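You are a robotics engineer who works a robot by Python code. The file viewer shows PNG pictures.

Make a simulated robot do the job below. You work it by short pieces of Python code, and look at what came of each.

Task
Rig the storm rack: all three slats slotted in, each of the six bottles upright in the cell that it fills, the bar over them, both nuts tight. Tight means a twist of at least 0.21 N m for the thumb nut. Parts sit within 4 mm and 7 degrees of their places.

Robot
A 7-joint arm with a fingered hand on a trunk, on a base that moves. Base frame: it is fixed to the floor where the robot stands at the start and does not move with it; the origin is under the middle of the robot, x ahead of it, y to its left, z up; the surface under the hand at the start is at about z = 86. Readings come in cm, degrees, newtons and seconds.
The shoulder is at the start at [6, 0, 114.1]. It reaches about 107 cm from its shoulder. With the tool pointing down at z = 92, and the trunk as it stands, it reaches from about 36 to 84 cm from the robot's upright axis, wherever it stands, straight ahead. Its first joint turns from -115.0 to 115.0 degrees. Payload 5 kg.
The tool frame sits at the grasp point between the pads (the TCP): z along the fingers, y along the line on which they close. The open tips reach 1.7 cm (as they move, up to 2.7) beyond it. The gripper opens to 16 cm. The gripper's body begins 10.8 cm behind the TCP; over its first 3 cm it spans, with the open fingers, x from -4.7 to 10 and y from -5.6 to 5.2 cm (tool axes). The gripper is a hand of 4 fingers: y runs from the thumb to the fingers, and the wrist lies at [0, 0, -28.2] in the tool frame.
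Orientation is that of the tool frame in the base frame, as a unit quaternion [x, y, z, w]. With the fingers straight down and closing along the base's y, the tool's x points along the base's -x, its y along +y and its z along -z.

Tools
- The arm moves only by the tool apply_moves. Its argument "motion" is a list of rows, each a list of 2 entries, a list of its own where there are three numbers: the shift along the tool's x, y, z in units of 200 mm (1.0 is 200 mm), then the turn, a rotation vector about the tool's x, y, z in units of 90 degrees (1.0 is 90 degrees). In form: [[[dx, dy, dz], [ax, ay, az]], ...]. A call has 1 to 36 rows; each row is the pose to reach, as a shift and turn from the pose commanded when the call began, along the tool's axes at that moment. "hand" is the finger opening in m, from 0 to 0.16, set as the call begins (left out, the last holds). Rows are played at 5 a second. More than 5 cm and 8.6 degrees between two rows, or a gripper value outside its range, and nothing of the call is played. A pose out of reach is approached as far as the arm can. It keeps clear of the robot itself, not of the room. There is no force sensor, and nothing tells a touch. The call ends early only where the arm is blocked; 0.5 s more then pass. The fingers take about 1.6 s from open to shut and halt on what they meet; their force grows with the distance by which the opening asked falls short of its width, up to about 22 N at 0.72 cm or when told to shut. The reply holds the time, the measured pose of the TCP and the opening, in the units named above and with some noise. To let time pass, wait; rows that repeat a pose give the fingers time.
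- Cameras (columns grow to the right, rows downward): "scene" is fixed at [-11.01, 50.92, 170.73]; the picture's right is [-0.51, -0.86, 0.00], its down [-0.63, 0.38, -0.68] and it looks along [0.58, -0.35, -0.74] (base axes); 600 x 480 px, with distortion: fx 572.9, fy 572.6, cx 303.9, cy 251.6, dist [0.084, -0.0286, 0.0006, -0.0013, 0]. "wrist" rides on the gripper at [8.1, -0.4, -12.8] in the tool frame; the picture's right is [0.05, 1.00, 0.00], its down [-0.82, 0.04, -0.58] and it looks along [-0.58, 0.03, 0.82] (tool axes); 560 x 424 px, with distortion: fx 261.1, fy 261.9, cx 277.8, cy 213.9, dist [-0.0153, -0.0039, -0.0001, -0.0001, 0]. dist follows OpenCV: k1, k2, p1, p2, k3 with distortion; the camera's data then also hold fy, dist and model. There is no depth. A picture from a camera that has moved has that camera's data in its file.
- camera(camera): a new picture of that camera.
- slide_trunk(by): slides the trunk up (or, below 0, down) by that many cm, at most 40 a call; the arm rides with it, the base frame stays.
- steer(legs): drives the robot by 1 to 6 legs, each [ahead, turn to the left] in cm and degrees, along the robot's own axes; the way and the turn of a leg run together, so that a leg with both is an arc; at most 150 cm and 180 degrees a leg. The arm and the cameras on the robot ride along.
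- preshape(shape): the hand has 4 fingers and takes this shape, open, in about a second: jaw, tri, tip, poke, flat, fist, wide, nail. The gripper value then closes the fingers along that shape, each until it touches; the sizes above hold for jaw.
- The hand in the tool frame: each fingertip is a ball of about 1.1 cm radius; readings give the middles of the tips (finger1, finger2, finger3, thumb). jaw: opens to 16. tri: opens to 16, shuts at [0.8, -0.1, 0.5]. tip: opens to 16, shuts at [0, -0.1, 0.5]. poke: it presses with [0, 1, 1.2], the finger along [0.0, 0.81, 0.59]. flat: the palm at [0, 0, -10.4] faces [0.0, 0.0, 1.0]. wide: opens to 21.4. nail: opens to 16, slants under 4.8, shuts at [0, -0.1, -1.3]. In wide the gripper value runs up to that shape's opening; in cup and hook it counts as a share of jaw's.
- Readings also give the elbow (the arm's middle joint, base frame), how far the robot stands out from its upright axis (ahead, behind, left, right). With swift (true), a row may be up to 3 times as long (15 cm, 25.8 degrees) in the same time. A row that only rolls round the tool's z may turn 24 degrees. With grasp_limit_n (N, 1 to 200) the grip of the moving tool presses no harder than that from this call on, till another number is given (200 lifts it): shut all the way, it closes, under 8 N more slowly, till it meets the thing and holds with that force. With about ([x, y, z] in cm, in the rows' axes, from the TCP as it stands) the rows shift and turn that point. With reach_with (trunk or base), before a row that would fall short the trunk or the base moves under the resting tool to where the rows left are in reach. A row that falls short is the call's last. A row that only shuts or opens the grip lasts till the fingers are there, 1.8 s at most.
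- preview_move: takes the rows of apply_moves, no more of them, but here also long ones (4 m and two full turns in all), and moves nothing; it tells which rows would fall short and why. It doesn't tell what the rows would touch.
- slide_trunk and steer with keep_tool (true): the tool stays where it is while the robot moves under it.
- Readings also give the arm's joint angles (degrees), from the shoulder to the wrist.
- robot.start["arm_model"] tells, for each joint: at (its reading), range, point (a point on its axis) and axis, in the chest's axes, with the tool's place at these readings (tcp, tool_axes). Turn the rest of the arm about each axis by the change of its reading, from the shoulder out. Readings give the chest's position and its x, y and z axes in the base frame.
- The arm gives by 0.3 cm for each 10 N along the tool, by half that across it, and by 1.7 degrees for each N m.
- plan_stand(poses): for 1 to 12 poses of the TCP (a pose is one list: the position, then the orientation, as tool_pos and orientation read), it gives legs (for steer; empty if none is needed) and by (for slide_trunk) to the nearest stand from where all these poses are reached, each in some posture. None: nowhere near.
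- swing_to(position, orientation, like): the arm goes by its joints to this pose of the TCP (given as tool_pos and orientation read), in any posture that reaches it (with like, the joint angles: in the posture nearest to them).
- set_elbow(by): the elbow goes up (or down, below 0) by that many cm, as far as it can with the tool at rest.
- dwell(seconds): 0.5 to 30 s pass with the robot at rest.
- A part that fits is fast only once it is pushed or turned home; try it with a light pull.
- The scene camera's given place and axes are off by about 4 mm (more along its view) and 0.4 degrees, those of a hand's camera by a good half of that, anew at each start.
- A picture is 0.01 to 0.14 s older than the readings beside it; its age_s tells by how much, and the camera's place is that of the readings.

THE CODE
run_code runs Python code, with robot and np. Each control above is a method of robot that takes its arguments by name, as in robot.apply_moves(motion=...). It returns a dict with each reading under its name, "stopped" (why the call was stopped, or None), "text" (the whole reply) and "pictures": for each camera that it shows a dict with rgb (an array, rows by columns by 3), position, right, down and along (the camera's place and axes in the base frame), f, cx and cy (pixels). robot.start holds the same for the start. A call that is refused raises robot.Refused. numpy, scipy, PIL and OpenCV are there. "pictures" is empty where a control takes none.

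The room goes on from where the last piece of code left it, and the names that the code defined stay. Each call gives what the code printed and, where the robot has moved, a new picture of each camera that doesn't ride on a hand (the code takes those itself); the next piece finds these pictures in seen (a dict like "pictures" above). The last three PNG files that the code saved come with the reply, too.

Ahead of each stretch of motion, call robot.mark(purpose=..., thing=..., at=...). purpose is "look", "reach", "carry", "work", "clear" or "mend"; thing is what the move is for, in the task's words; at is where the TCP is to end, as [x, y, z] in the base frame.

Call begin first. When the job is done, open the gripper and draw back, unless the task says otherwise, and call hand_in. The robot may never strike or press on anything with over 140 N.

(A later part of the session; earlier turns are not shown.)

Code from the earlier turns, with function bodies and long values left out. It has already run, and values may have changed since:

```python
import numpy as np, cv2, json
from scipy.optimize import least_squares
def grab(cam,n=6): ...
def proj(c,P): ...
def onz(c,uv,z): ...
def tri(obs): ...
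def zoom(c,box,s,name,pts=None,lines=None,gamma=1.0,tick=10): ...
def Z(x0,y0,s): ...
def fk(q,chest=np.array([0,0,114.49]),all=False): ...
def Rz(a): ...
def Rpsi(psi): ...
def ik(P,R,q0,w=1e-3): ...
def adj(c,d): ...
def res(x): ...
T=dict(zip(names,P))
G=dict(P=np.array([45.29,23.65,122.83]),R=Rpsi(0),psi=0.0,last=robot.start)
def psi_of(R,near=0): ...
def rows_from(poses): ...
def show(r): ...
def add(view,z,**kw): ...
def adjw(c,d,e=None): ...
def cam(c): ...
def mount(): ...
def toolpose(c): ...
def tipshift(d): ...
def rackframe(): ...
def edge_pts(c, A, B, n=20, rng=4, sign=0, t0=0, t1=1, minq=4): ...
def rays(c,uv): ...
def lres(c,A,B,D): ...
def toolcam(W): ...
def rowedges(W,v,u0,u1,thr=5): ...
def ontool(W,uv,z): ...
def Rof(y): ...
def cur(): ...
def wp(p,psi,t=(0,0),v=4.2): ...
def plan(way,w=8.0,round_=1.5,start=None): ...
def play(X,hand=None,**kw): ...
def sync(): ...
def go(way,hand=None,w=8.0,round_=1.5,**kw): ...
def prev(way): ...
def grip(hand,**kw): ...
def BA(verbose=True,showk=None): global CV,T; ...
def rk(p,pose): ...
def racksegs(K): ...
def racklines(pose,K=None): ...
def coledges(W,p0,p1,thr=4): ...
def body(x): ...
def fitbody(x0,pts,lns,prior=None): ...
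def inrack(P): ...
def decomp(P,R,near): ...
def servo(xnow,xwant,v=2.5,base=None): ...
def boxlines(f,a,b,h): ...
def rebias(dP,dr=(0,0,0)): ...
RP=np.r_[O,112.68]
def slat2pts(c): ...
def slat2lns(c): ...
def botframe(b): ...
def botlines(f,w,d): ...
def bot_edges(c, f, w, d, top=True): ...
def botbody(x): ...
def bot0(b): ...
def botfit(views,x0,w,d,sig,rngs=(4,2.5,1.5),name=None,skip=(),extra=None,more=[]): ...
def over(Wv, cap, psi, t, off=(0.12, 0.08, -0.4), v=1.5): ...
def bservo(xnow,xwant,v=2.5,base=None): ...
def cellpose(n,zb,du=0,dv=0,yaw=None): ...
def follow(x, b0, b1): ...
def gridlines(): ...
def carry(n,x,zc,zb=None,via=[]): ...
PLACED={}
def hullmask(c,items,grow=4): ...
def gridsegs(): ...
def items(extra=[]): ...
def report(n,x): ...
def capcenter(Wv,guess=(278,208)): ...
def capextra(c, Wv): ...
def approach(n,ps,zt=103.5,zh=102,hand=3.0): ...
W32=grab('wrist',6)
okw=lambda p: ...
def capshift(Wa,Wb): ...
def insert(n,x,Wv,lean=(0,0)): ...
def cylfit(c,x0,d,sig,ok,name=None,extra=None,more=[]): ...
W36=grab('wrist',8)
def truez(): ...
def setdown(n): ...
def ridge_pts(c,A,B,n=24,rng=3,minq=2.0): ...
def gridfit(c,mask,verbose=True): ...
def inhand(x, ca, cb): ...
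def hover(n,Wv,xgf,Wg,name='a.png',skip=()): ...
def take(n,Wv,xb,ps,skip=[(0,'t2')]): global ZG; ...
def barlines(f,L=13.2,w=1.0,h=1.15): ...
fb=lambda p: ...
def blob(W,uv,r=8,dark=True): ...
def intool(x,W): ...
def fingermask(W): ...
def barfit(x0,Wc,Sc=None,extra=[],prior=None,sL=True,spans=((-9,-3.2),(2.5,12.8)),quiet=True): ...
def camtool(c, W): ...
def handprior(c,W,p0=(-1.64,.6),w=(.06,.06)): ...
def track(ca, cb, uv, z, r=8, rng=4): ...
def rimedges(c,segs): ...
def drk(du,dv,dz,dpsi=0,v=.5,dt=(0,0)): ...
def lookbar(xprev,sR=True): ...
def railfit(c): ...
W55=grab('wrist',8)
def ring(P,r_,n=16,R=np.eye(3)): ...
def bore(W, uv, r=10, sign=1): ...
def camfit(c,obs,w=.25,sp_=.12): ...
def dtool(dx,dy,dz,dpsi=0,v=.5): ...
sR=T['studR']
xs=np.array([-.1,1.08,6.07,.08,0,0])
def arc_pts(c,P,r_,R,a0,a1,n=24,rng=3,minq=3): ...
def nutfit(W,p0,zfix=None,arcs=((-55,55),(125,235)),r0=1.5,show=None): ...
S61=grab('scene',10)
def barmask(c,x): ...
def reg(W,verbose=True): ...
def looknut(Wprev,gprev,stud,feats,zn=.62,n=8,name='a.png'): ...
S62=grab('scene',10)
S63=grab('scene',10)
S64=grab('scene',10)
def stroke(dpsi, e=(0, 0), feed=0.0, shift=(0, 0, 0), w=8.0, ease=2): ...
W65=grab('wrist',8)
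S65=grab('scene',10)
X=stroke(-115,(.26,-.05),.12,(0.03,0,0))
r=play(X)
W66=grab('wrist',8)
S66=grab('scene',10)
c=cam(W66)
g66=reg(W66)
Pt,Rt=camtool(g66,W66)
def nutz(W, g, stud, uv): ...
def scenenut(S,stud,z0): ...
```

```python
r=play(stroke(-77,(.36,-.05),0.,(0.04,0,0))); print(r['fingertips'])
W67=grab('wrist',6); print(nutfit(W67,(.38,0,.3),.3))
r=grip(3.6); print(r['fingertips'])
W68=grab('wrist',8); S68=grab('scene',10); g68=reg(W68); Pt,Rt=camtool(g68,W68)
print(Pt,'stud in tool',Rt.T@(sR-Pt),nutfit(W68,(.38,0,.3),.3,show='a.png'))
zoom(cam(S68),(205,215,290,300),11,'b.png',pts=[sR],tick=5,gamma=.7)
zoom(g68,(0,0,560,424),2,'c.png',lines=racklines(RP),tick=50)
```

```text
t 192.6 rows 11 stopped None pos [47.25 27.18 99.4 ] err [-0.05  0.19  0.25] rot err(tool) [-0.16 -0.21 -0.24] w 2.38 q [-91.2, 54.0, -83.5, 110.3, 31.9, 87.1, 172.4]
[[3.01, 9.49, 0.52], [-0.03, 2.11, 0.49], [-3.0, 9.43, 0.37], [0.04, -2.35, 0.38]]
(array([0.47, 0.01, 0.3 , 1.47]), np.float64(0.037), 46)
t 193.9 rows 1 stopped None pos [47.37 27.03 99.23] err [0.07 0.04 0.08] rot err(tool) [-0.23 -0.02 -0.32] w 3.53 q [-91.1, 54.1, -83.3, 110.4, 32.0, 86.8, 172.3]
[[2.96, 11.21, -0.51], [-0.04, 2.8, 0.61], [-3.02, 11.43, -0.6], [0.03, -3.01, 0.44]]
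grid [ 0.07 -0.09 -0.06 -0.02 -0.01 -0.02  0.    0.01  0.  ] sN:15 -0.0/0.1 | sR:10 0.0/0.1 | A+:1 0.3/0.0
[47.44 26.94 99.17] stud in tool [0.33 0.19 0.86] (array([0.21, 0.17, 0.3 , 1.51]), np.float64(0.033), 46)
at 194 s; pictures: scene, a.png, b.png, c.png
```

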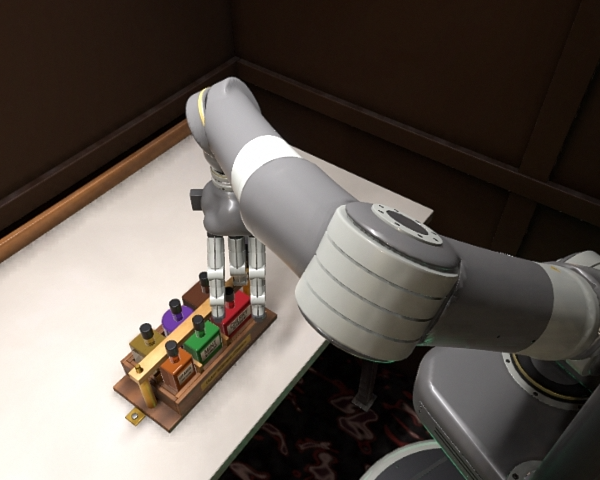

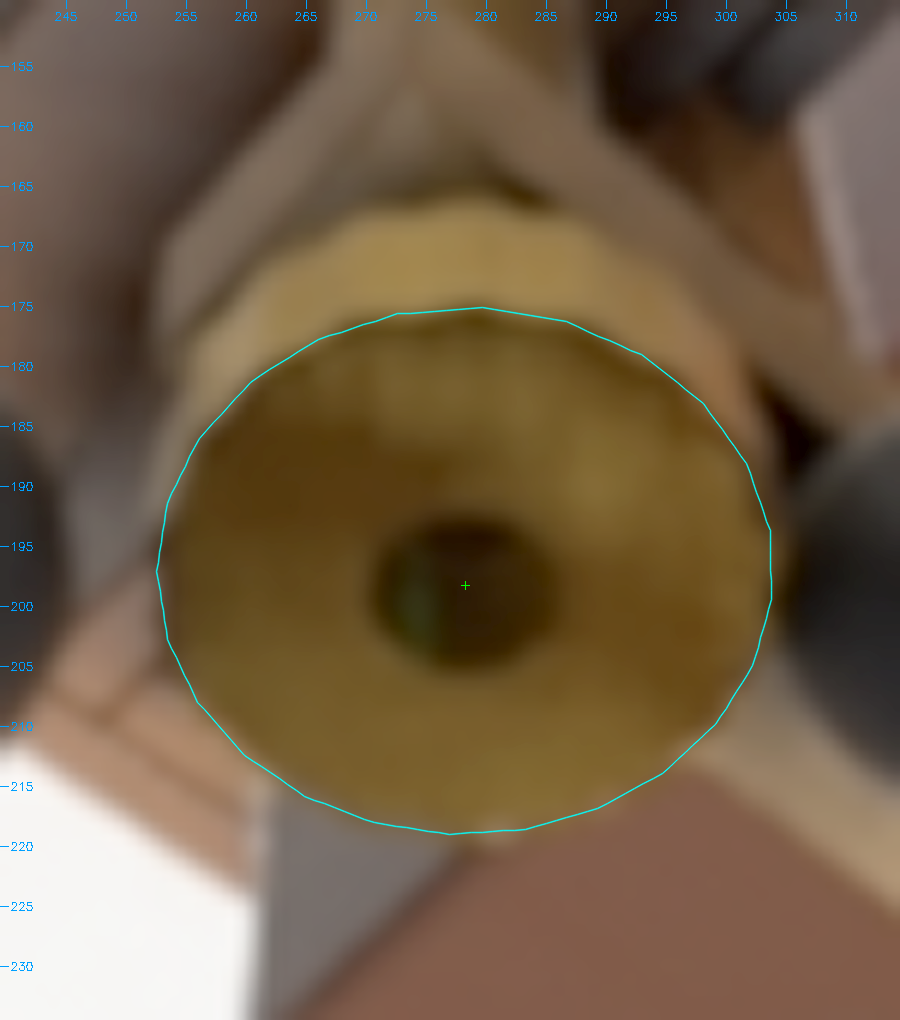

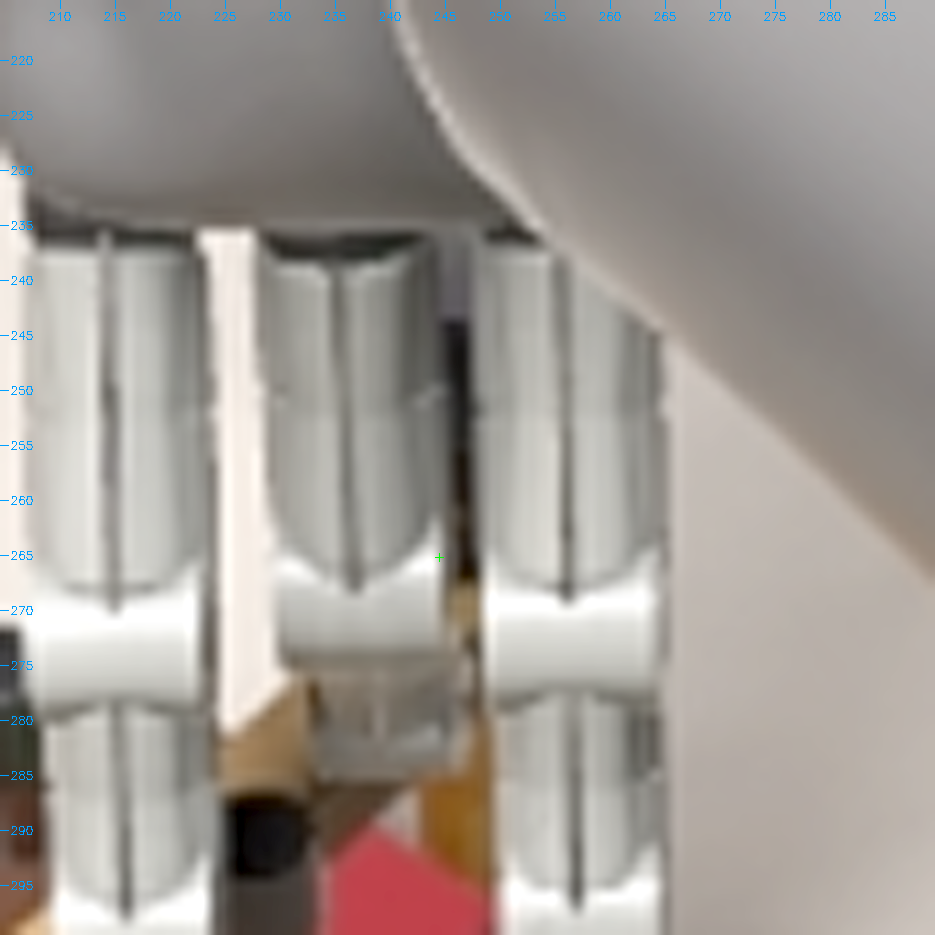

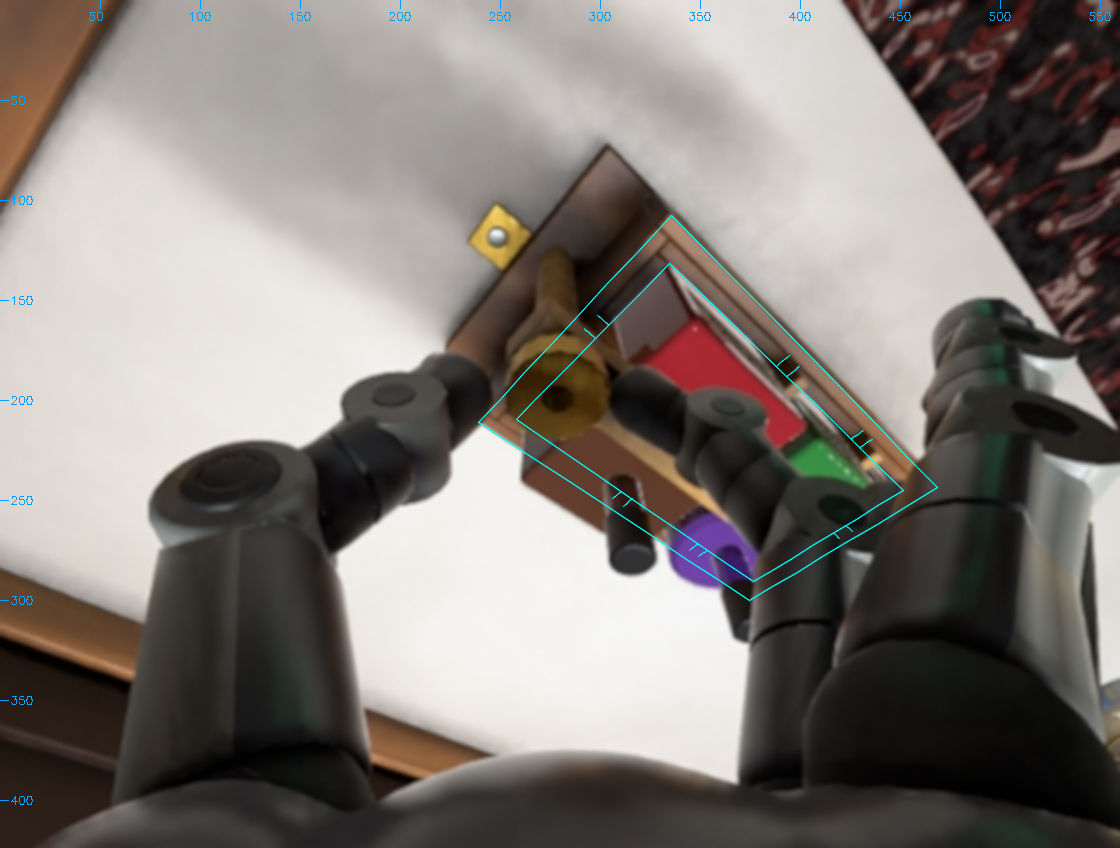

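```python
def turnrows(P1,psi1,lift=0.,w=22.,slow=0,ease=2):
    # from the commanded pose to (P1,psi1); the shift is done early, with a bump of 'lift' in between
    c0=cur(); d=psi1-c0[3]; v=[8.]*slow if slow else [w*(i+1)/(ease+1) for i in range(ease-1)]
    tail=[w*(i+1)/(ease+1) for i in range(ease-1)][::-1]
    n=max(1,int(np.ceil((abs(d)-sum(v)-sum(tail))/w))); v=np.array(v+[w]*n+tail); f=np.cumsum(v)/v.sum(); X=[]; N=len(f)
    for i,q in enumerate(f):
        y=c0.copy(); y[3]+=d*q; a=min(1,(i+1)/2); y[:2]=c0[:2]+(np.array(P1[:2])-c0[:2])*a; y[2]=c0[2]+(P1[2]-c0[2])*q+lift*min(1,(i+1)/2,(N-1-i)/2); X.append(y)
    return np.array(X)
PR=np.array([47.15,26.68,99.2])
X=turnrows(PR,-10,.55,22,slow=9); X[:9,:2]=np.array([47.05,26.8]); X=np.r_[[cur()],X]
print(X.round(2))
r=play(X,hand=4.3,swift=True); print(r['fingertips'],r['elbow'])
W69=grab('wrist',8); S69=grab('scene',10); g69=reg(W69); Pt,Rt=camtool(g69,W69)
print(Pt,'stud in tool',Rt.T@(sR-Pt),nutfit(W69,(.05,0.05,.3),.3,show='a.png'),scenenut(S69,sR,99.05))
zoom(cam(S69),(215,230,280,290),14,'b.png',pts=[sR],tick=5,gamma=.7)
```

```text
[[  47.3    26.99   99.15 -300.      0.      0.  ]
 [  47.05   26.8    99.43 -292.25    0.      0.  ]
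 [  47.05   26.8    99.7  -284.5     0.      0.  ]
 [  47.05   26.8    99.7  -276.75    0.      0.  ]
 [  47.05   26.8    99.71 -269.      0.      0.  ]
 [  47.05   26.8    99.71 -261.25    0.      0.  ]
 [  47.05   26.8    99.71 -253.5     0.      0.  ]
 [  47.05   26.8    99.71 -245.75    0.      0.  ]
 [  47.05   26.8    99.71 -238.      0.      0.  ]
 [  47.05   26.8    99.71 -230.24    0.      0.  ]
 [  47.15   26.68   99.72 -208.93    0.      0.  ]
 [  47.15   26.68   99.72 -187.62    0.      0.  ]
 [  47.15   26.68   99.72 -166.3     0.      0.  ]
 [  47.15   26.68   99.73 -144.99    0.      0.  ]
 [  47.15   26.68   99.73 -123.67    0.      0.  ]
 [  47.15   26.68   99.73 -102.36    0.      0.  ]
 [  47.15   26.68   99.74  -81.05    0.      0.  ]
 [  47.15   26.68   99.74  -59.73    0.      0.  ]
 [  47.15   26.68   99.75  -38.42    0.      0.  ]
 [  47.15   26.68   99.47  -17.1     0.      0.  ]
 [  47.15   26.68   99.2   -10.      0.      0.  ]]
t 198.8 rows 21 stopped None pos [47.09 26.67 99.27] err [-0.06 -0.01  0.07] rot err(tool) [-0.13 -0.22 -0.16] w 4.24 q [-51.0, 20.1, -21.2, 111.3, -6.3, 58.3, -70.7]
[[3.0, 12.34, -1.38], [0.05, 3.17, 0.58], [-2.97, 12.27, -1.44], [0.06, -3.37, 0.39]] [17.64, 12.02, 149.13]
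grid [ 0.01 -0.03 -0.06 -0.01 -0.    0.   -0.01  0.02  0.  ] sN:12 -0.0/0.1 | sR:11 -0.0/0.4 | L+:1 1.1/0.0 | A-:2 0.1/0.3 | A+:2 0.1/0.0
[47.1  26.64 99.22] stud in tool [0.  0.1 0.9] (array([-0.15,  0.05,  0.3 ,  1.47]), np.float64(0.022), 48) 99.05
at 199 s; pictures: scene, a.png, b.png
```

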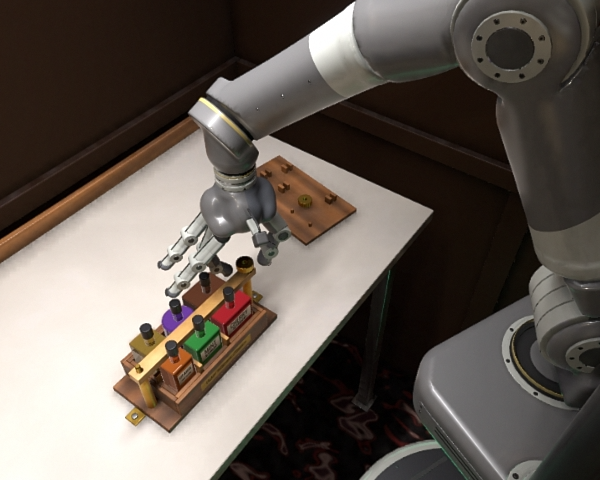

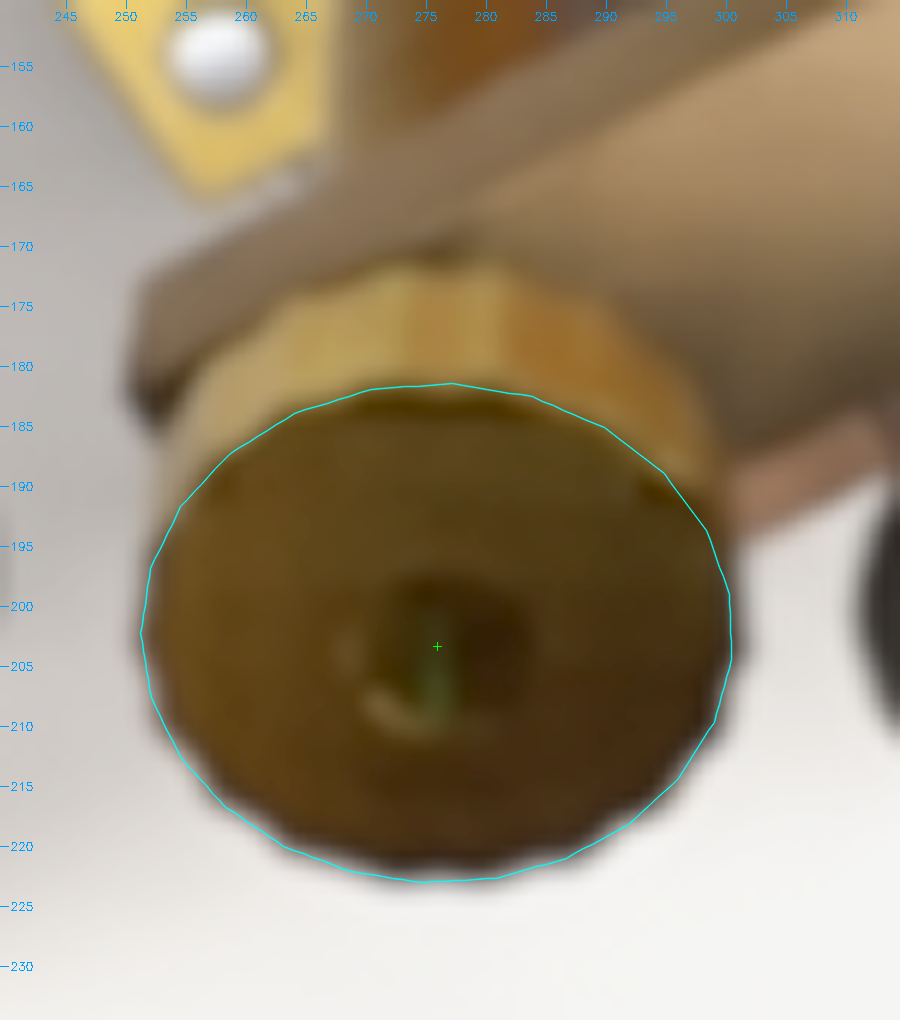

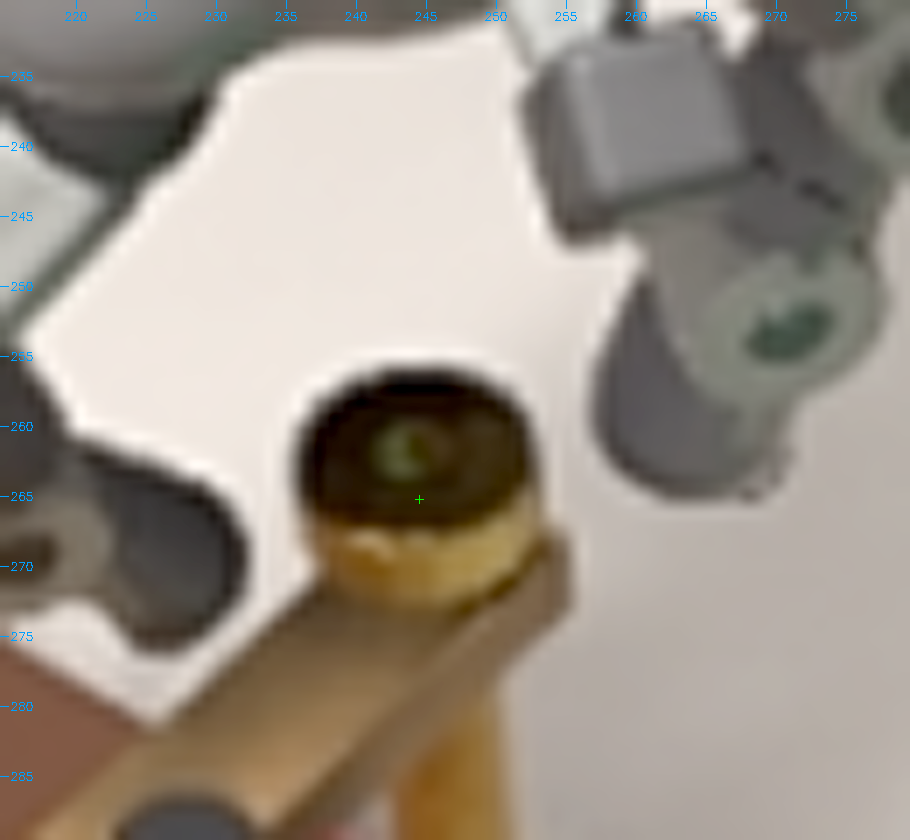

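```python
def rollrows(dpsi,w=22.,ease=2):
    c0=cur(); h=[w*(i+1)/(ease+1) for i in range(ease-1)]; n=max(1,int(np.ceil((abs(dpsi)-2*sum(h))/w))); v=np.array(h+[w]*n+h[::-1]); X=[]
    for q in np.cumsum(v)/v.sum(): y=c0.copy(); y[3]+=dpsi*q; X.append(y)
    return np.array(X)
r=grip(0,grasp_limit_n=12); print(r['fingertips'])
W70=grab('wrist',4); print(nutfit(W70,(0,0.05,.15),.15))
r=play(rollrows(-215)); print(r['fingertips'],r['elbow'])
W71=grab('wrist',8); S71=grab('scene',10); g71=reg(W71); Pt,Rt=camtool(g71,W71)
print(Pt,'stud in tool',Rt.T@(sR-Pt),nutfit(W71,(.05,0.05,.2),.2,show='a.png'),scenenut(S71,sR,99.0))
zoom(cam(S71),(215,230,280,290),14,'b.png',pts=[sR],tick=5,gamma=.7)
zoom(W70,(240,150,315,235),12,'c.png',tick=5,gamma=.7)
```

```text
t 200.5 rows 1 stopped None pos [47.08 26.65 99.07] err [-0.07 -0.03 -0.13] rot err(tool) [-0.14 -0.18  0.15] w 2.56 q [-51.1, 20.2, -21.2, 111.4, -6.2, 58.3, -70.4]
[[3.04, 11.11, -0.43], [0.0, 2.3, 0.59], [-3.03, 10.66, -0.14], [0.02, -2.41, 0.44]]
(array([-0.11,  0.03,  0.15,  1.46]), np.float64(0.02), 48)
t 203.3 rows 12 stopped None pos [46.23 27.83 99.27] err [-0.92  1.15  0.07] rot err(tool) [ 0.06 -0.65  0.26] w 1.84 q [-88.2, 39.8, -70.9, 111.3, 23.5, 73.4, 112.8]
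[[2.99, 9.37, 0.48], [-0.09, 1.78, 0.45], [-3.04, 9.52, 0.43], [-0.05, -1.83, 0.3]] [10.65, 25.74, 142.99]
grid [-0.07 -0.04 -0.02 -0.01  0.01  0.01  0.    0.    0.  ] sF:7 -0.1/0.3 | sR:19 0.0/0.1
[46.16 27.79 99.26] stud in tool [1.43 0.06 0.92] (array([-0.05,  0.24,  0.2 ,  1.59]), np.float64(0.067), 17) 98.997
at 203 s; pictures: scene, a.png, b.png, c.png
```

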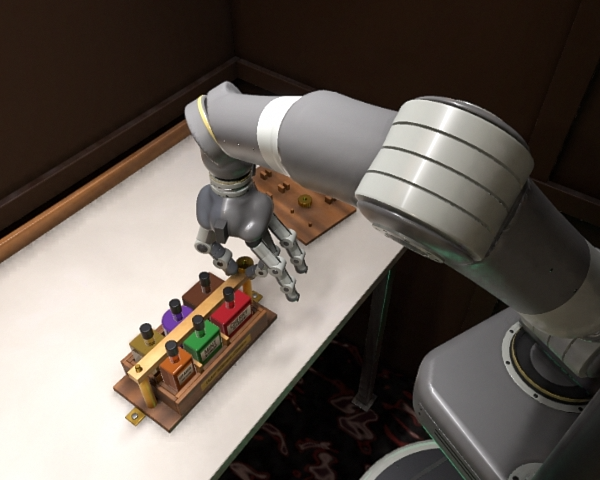

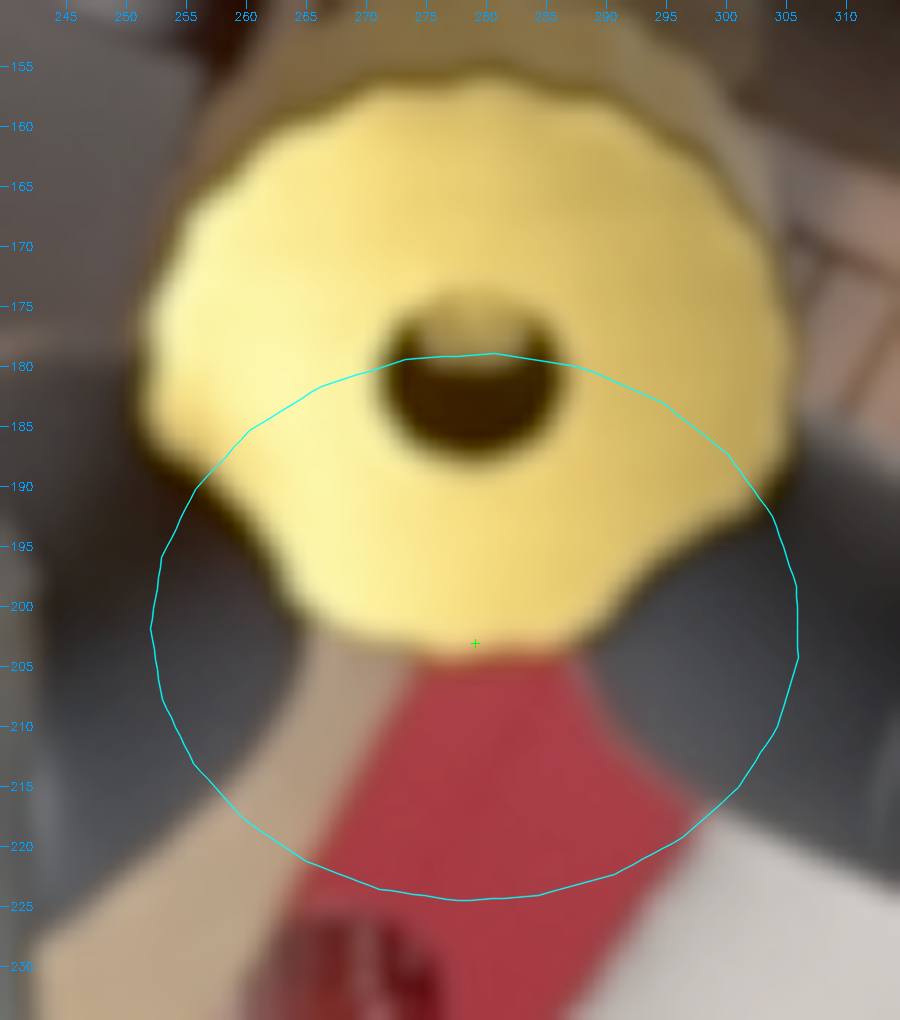

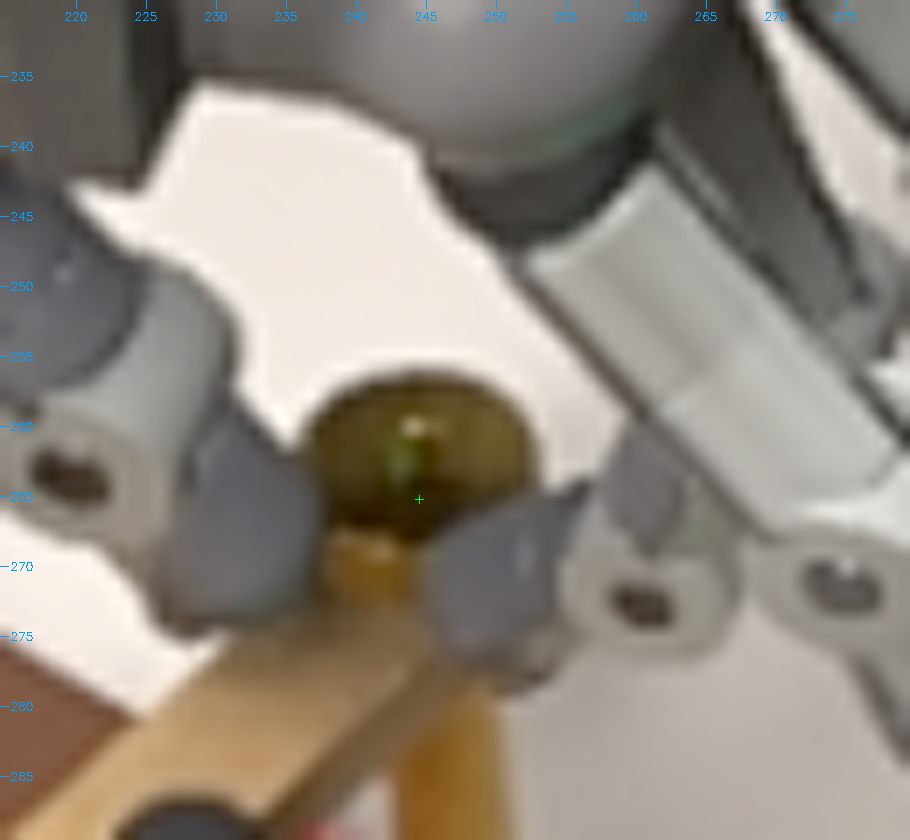

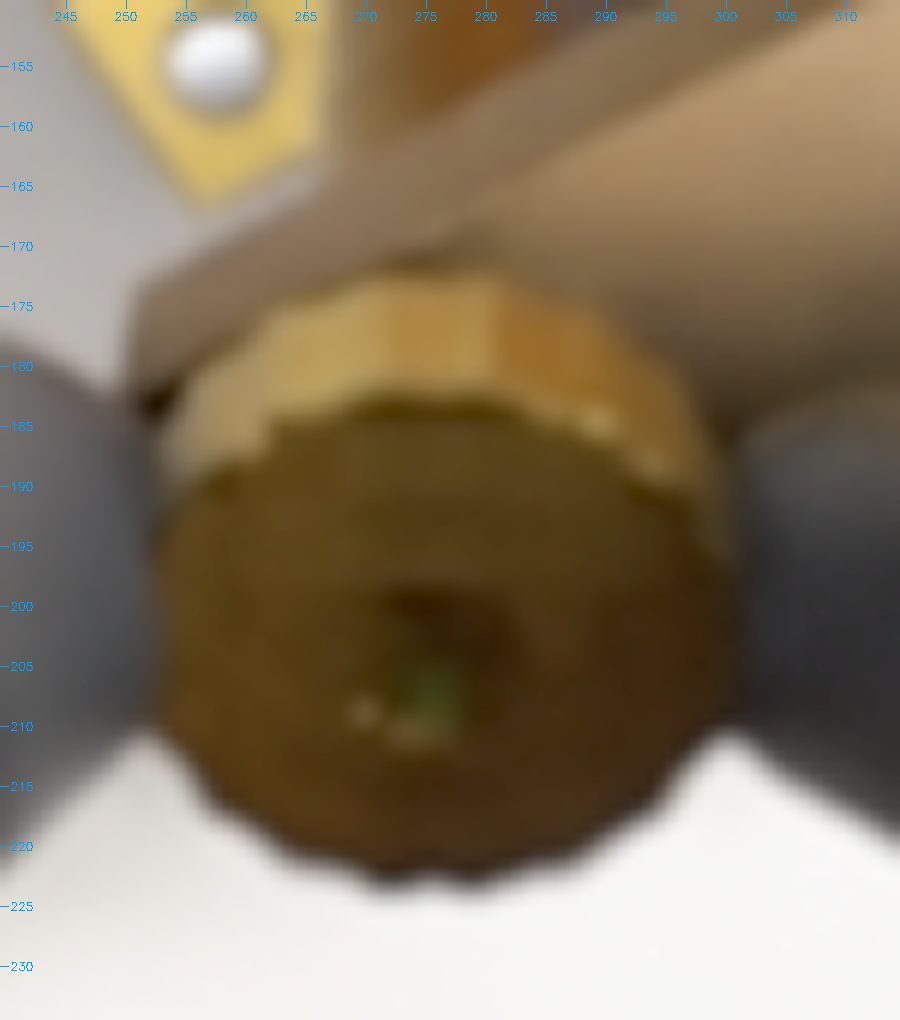

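```python
print(r['text'])
robot.mark(purpose='mend',thing='first thumb nut',at=[float(x) for x in PR])
r=grip(4.3); print(r['fingertips'],r['elbow'])
W72=grab('wrist',8); S72=grab('scene',10); g72=reg(W72); Pt,Rt=camtool(g72,W72)
print(Pt,'stud in tool',Rt.T@(sR-Pt),scenenut(S72,sR,99.0))
zoom(cam(S72),(100,220,300,440),5,'b.png',pts=[sR,T['studL']]+[v[:3] for v in PLACED.values()],lines=barlines(body(xs)[0]),tick=20,gamma=.8)
zoom(g72,(200,100,360,260),7,'a.png',tick=10,gamma=.7)
```

```text
time: 203.3
tool_pos: [46.07, 27.85, 99.13]
orientation: [0.923, -0.385, -0.006, -0.003]
width: 1.84
shape: tip
fingertips: [[2.99, 9.37, 0.48], [-0.09, 1.78, 0.45], [-3.04, 9.52, 0.43], [-0.05, -1.83, 0.3]]
joint angles: [-88.2, 39.8, -70.9, 111.3, 23.5, 73.4, 112.8]
elbow: [10.65, 25.74, 142.99]
joints allow a turn about the tool's z of: [130.0, -330.0]
trunk travel left (down, up): [-75.0, 24.0]
robot x, y, heading: [-0.01, -0.11, 0.1]
stands out: [54.8, 30.2, 35.1, 34.5]
chest position: [-0.23, 0.23, 114.54]
chest axes: [[1.0, 0.0012, 0.0021], [-0.0012, 1.0, -0.0022], [-0.0021, 0.0022, 1.0]]
t 204.9 rows 1 stopped None pos [47.13 26.76 99.27] err [-0.02  0.08  0.07] rot err(tool) [ 0.03  0.13 -0.03] w 4.27 q [-87.4, 39.9, -71.0, 111.1, 23.2, 72.7, 112.2]
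[[3.05, 12.39, -1.4], [0.08, 3.19, 0.54], [-3.04, 12.38, -1.38], [0.01, -3.36, 0.37]] [10.83, 25.71, 142.83]
grid [ 0.04 -0.07 -0.03 -0.02 -0.01 -0.    0.    0.    0.  ] sF:8 -0.0/0.1 | sR:15 -0.0/0.1
[47.18 26.69 99.24] stud in tool [-0.08  0.    0.92] 98.984
at 205 s; pictures: scene, b.png, a.png
```

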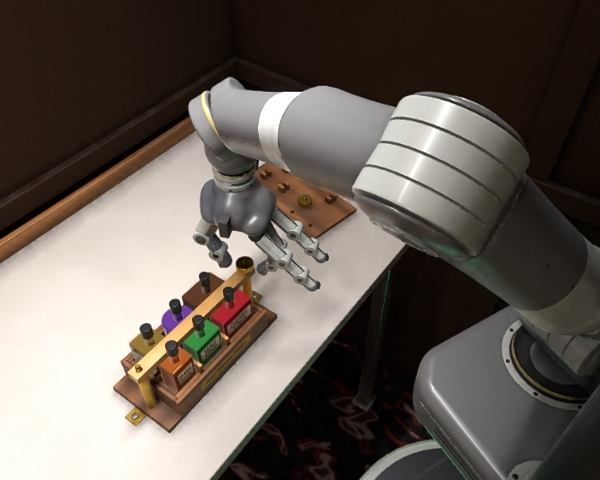

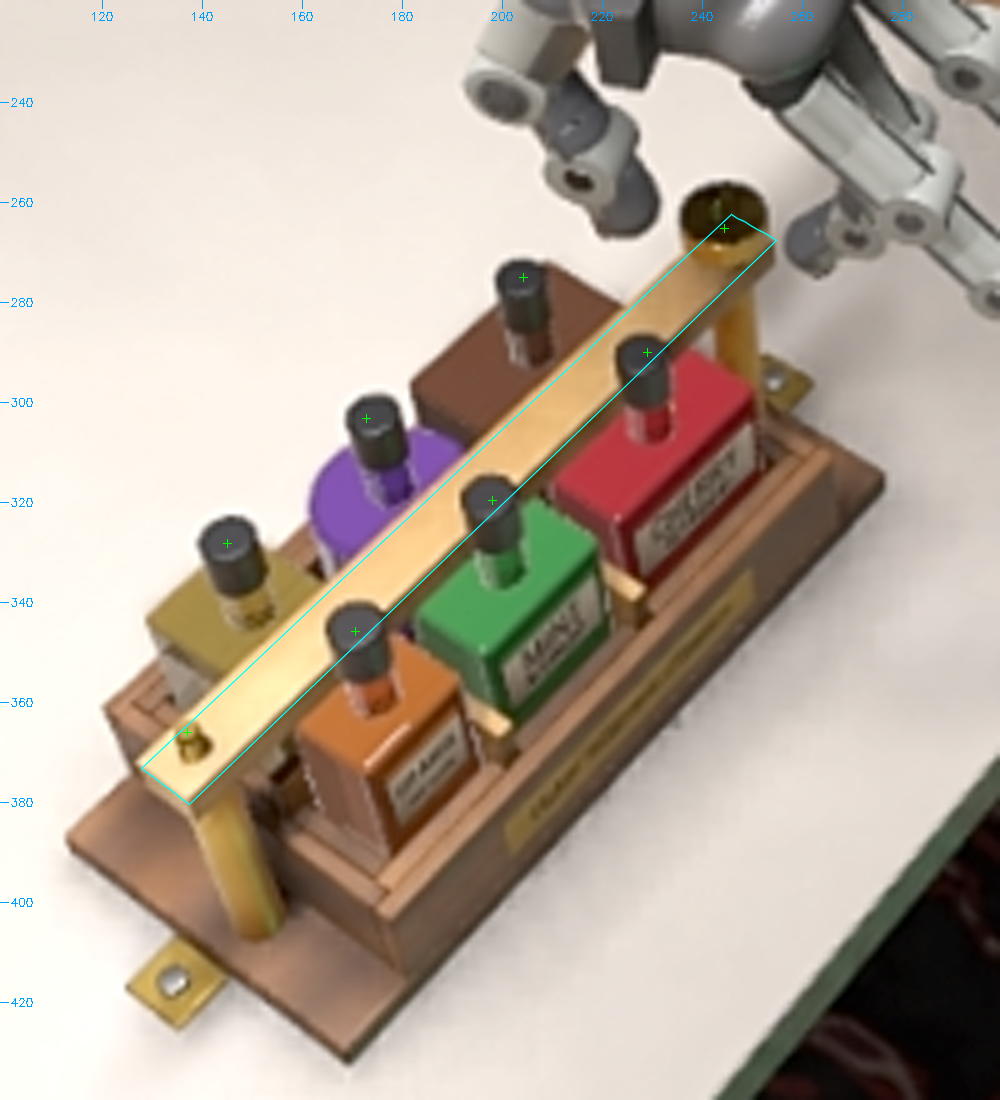

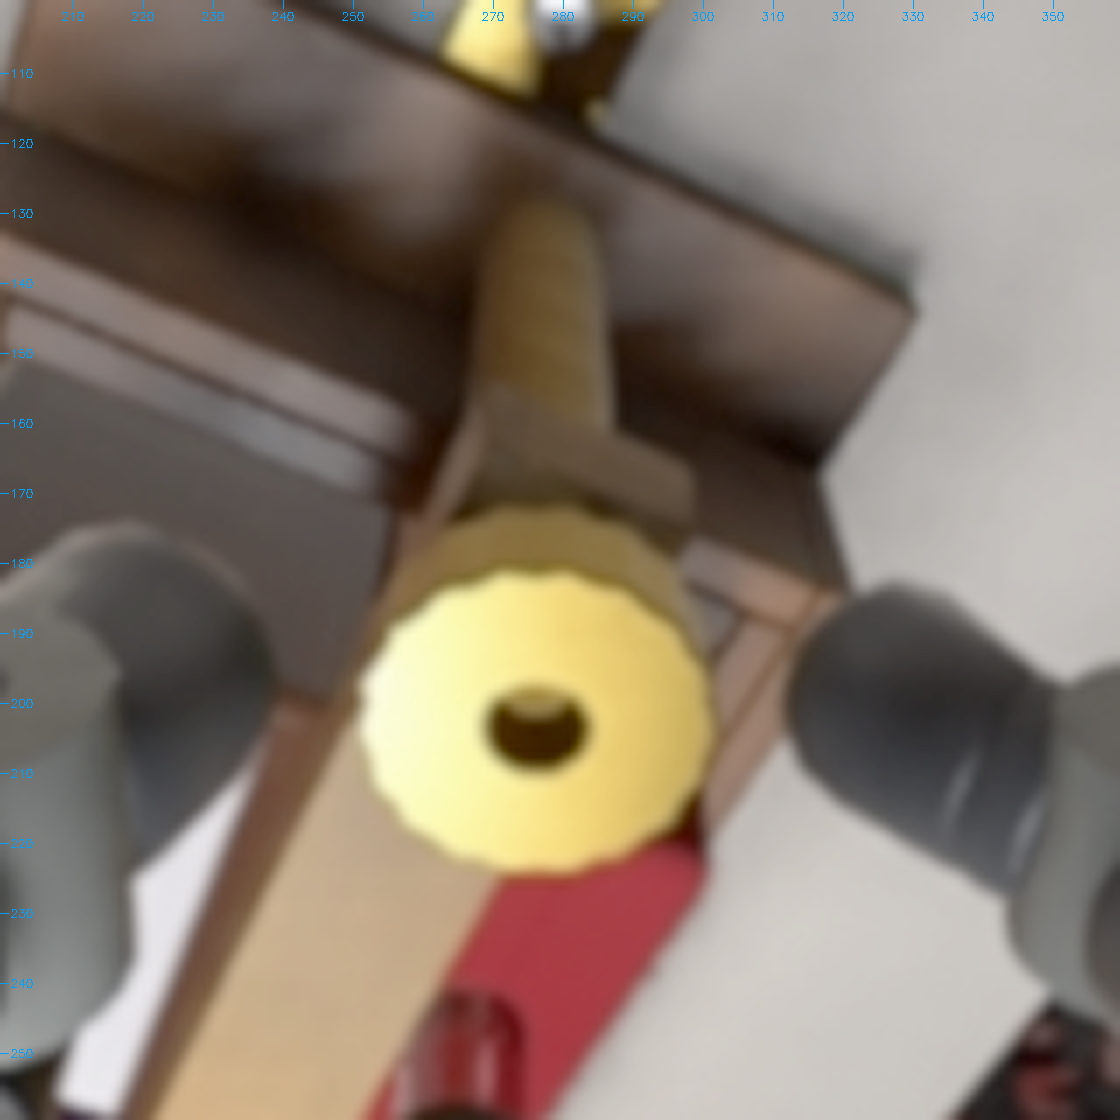

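```python
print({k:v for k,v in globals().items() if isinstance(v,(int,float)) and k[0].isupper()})
for nm in('W36','W32','W0'):
    W=globals()[nm]; c=cam(W); print(nm,proj(c,[T['nut1'],T['nut2']]))
zoom(cam(W36),(35,245,105,305),14,'a.png',tick=10,gamma=.7)
zoom(cam(W32),(0,0,110,90),9,'b.png',tick=10,gamma=.7,pts=[T['peg1'],T['peg2']])
ln=lambda z:[(np.r_[T[a][:2],z],np.r_[T[b][:2],z]) for a,b in(('trayA','trayB'),('trayA','trayC'),('trayB','trayD'),('trayC','trayD'))]
zoom(cam(W55),(290,55,400,165),9,'c.png',lines=ln(86.9)+ring(T['peg1'],.35)+ring(T['peg1']-[0,0,1],.35),tick=10)
```

```text
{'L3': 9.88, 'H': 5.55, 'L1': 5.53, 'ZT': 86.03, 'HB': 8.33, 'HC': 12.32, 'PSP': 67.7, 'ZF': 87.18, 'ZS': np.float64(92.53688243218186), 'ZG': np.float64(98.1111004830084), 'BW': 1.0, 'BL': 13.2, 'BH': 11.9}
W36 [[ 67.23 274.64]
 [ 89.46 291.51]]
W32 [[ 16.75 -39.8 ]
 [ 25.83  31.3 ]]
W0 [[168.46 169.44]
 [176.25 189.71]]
at 205 s; pictures: a.png, b.png, c.png
```

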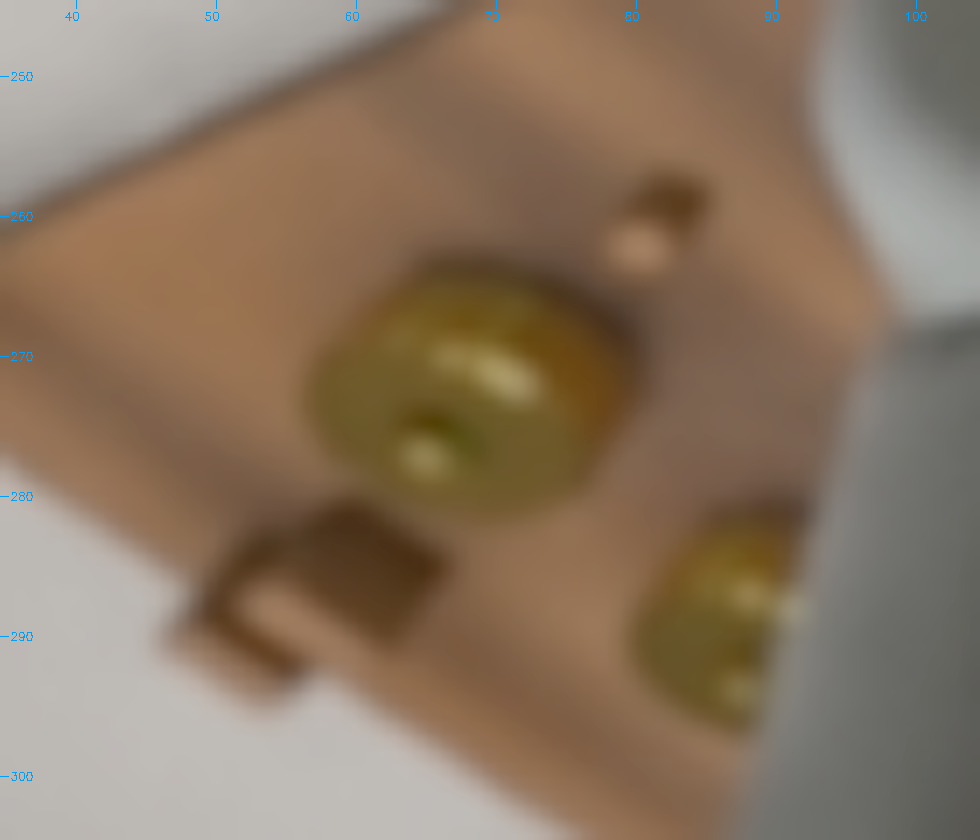

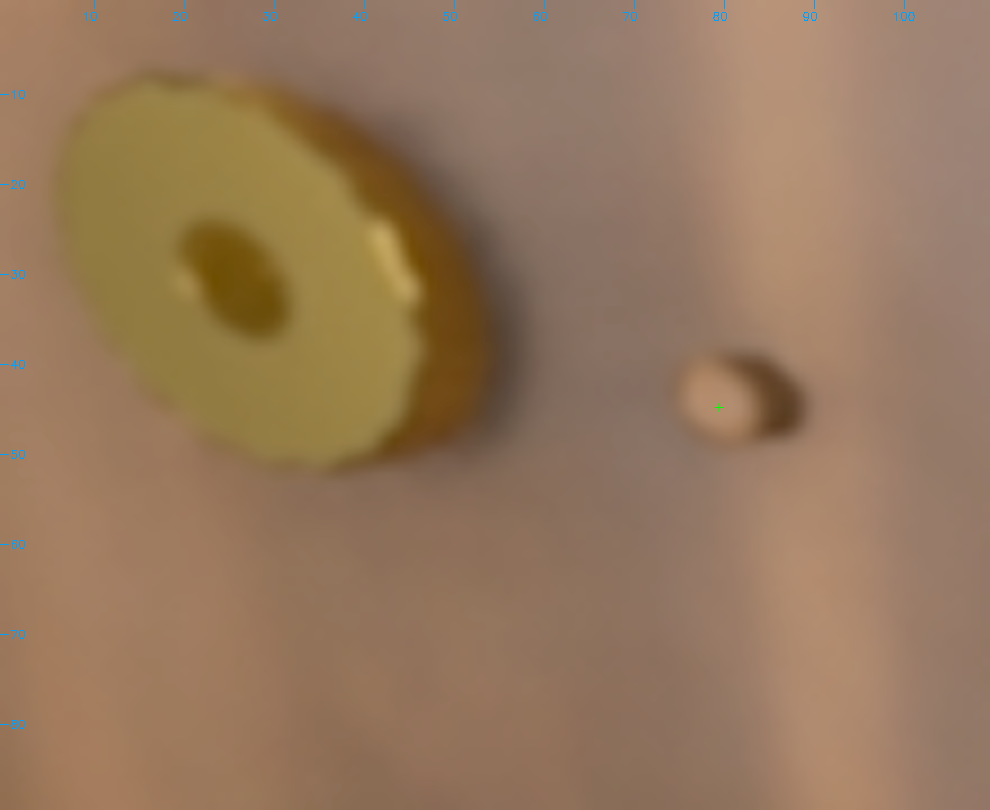

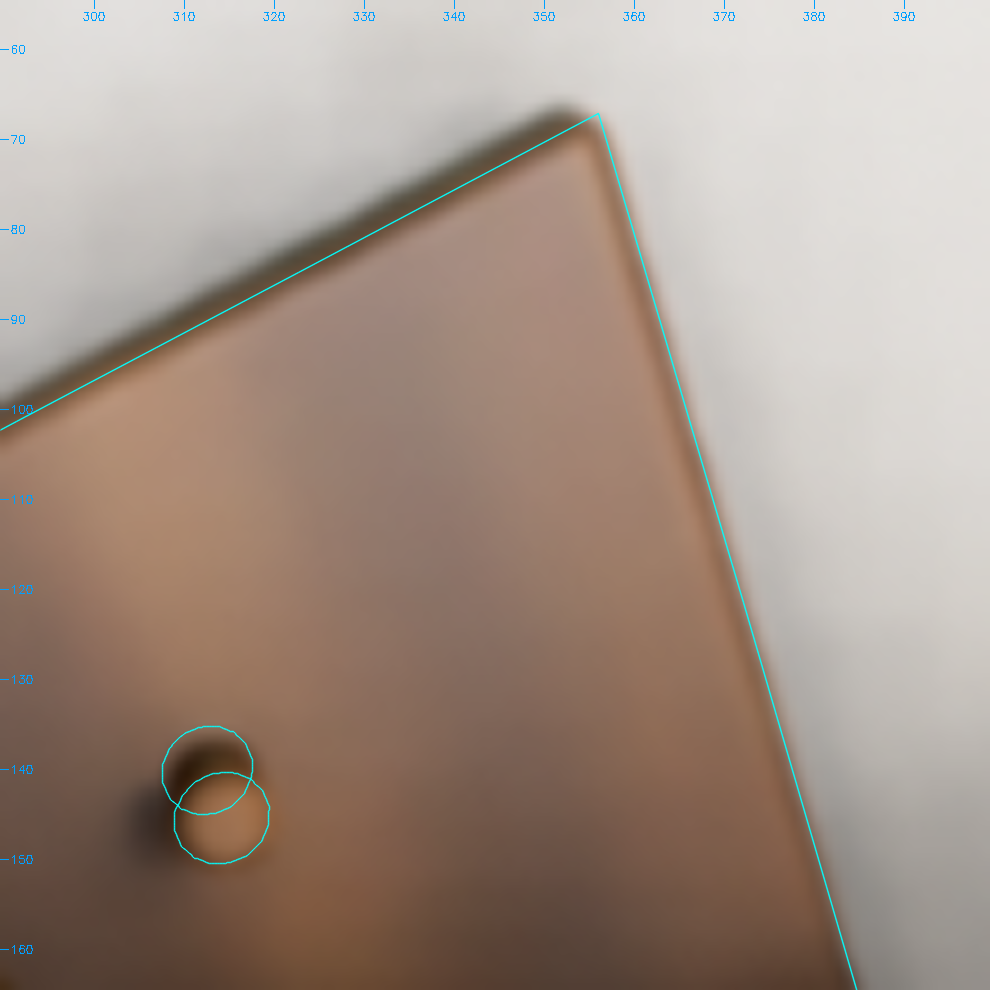

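```python
robot.mark(purpose='work',thing='first thumb nut',at=[47.15,26.68,99.45])
PR=np.array([47.15,26.68,99.45])
X=turnrows(PR,-10,.3,22); X[:,2]=np.maximum(X[:,2],99.45); X[0,2]=99.6
r=play(X,swift=True); print(r['elbow'])
W73=grab('wrist',8); S73=grab('scene',10); g73=reg(W73); Pt,Rt=camtool(g73,W73)
print(Pt,'stud in tool',Rt.T@(sR-Pt),nutfit(W73,(.0,0.05,.5),.5,show='a.png'),scenenut(S73,sR,99.0))
```

```text
t 207.7 rows 12 stopped None pos [47.04 26.68 99.53] err [-0.11 -0.    0.08] rot err(tool) [ 0.   -0.22 -0.13] w 4.22 q [-50.4, 19.8, -20.3, 111.3, -7.1, 58.7, -70.1]
[17.28, 11.89, 149.35]
grid [ 0.01 -0.04 -0.06 -0.01 -0.   -0.    0.    0.02  0.  ] sN:12 -0.0/0.1 | sR:11 -0.0/0.4 | A-:1 0.4/0.0 | A+:2 0.1/0.0
[47.05 26.64 99.47] stud in tool [-0.04  0.11  1.16] (array([-0.13,  0.05,  0.5 ,  1.46]), np.float64(0.021), 48) 98.975
at 208 s; pictures: scene, a.png
```

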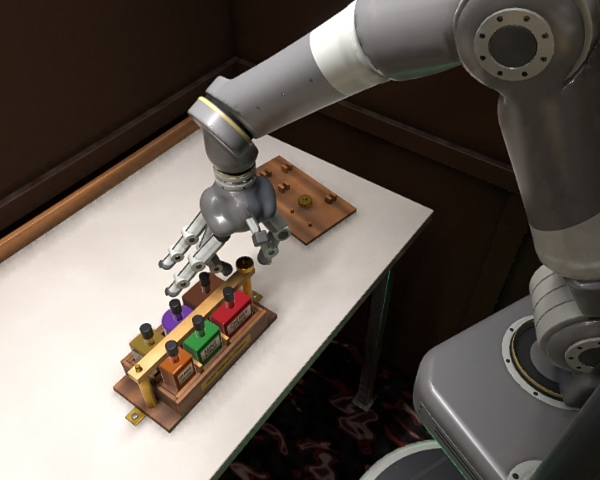

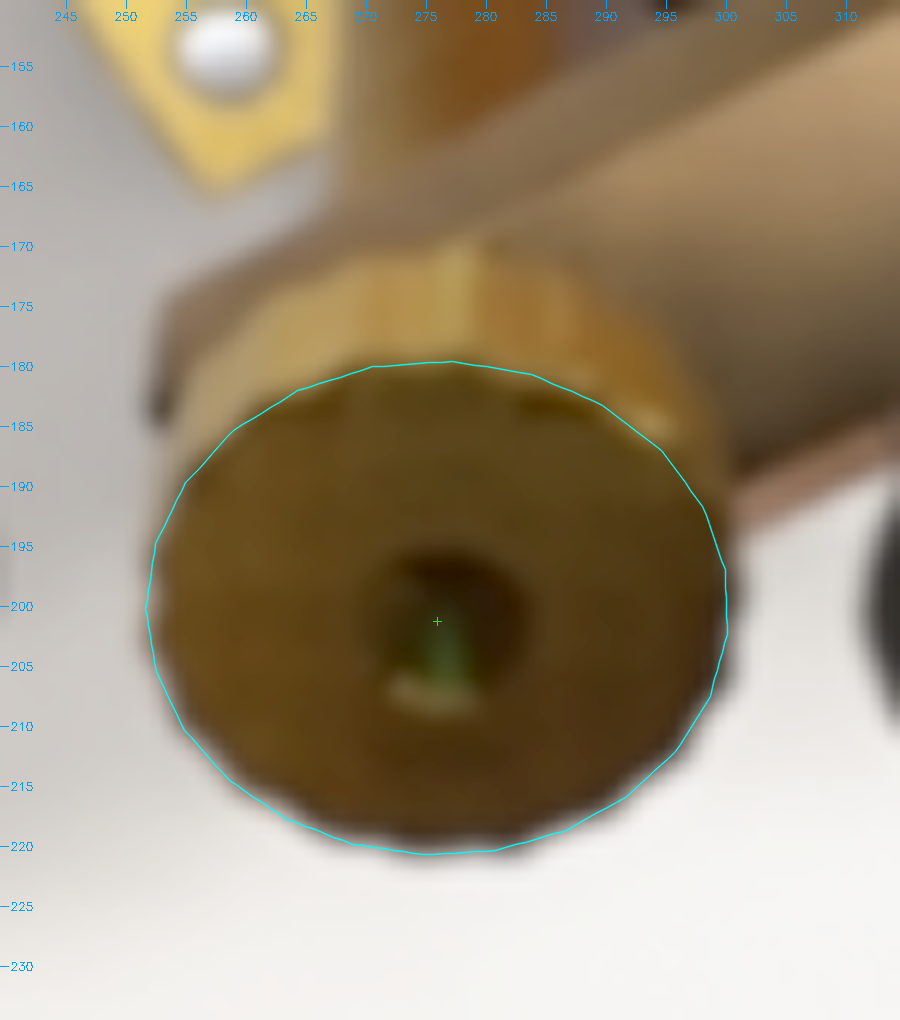

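```python
r=grip(0,grasp_limit_n=7); print(r['fingertips'])
r=play(rollrows(-105,13)); print(r['fingertips'],r['elbow'])
W74=grab('wrist',6); print(nutfit(W74,(0,0.05,.5),.5,show='a.png'))
Pt,Rt=toolpose(W74); off=Rt.T@(sR-Pt); print(off)
if np.hypot(*off[:2])<.4 and Pt[2]>99.35:
    r=play(rollrows(-110,13)); print(r['fingertips'],r['elbow'])
    W75=grab('wrist',8); S75=grab('scene',10); g75=reg(W75); Pt,Rt=camtool(g75,W75)
    print(Pt,'stud in tool',Rt.T@(sR-Pt),nutfit(W75,(.05,0.05,.55),.55,show='b.png'),scenenut(S75,sR,98.9))
```

```text
t 209.2 rows 1 stopped None pos [47.06 26.7  99.52] err [-0.09  0.02  0.07] rot err(tool) [-0.01 -0.2   0.05] w 2.57 q [-50.5, 19.9, -20.4, 111.2, -7.0, 58.7, -70.0]
[[2.98, 11.32, -0.58], [0.01, 2.27, 0.59], [-2.93, 10.9, -0.29], [-0.04, -2.51, 0.38]]
t 211.6 rows 10 stopped None pos [47.16 26.84 99.4 ] err [ 0.01  0.16 -0.05] rot err(tool) [ 0.1  -0.15  0.21] w 2.48 q [-69.0, 24.5, -43.2, 110.9, 4.2, 61.7, 24.0]
[[2.99, 9.49, 0.38], [0.01, 2.27, 0.59], [-3.0, 10.31, 0.2], [-0.04, -2.51, 0.38]] [15.26, 16.36, 148.17]
(array([-0.11,  0.07,  0.5 ,  1.48]), np.float64(0.02), 47)
[-0.1   0.01  1.09]
t 213.9 rows 10 stopped None pos [47.08 26.75 99.38] err [-0.07  0.07 -0.07] rot err(tool) [0.13 0.14 0.19] w 2.44 q [-87.7, 39.8, -71.6, 111.1, 23.0, 73.2, 112.2]
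[[2.99, 9.49, 0.38], [0.01, 2.27, 0.59], [-3.0, 10.31, 0.2], [-0.04, -2.51, 0.38]] [10.64, 25.5, 142.98]
grid [ 0.03 -0.05 -0.02 -0.01 -0.   -0.    0.    0.    0.  ] sF:8 -0.0/0.1 | sR:15 0.0/0.1
[47.11 26.7  99.36] stud in tool [-0.03 -0.03  1.04] (array([-0.16,  0.03,  0.55,  1.49]), np.float64(0.015), 48) 98.897
at 214 s; pictures: scene, a.png, b.png
```

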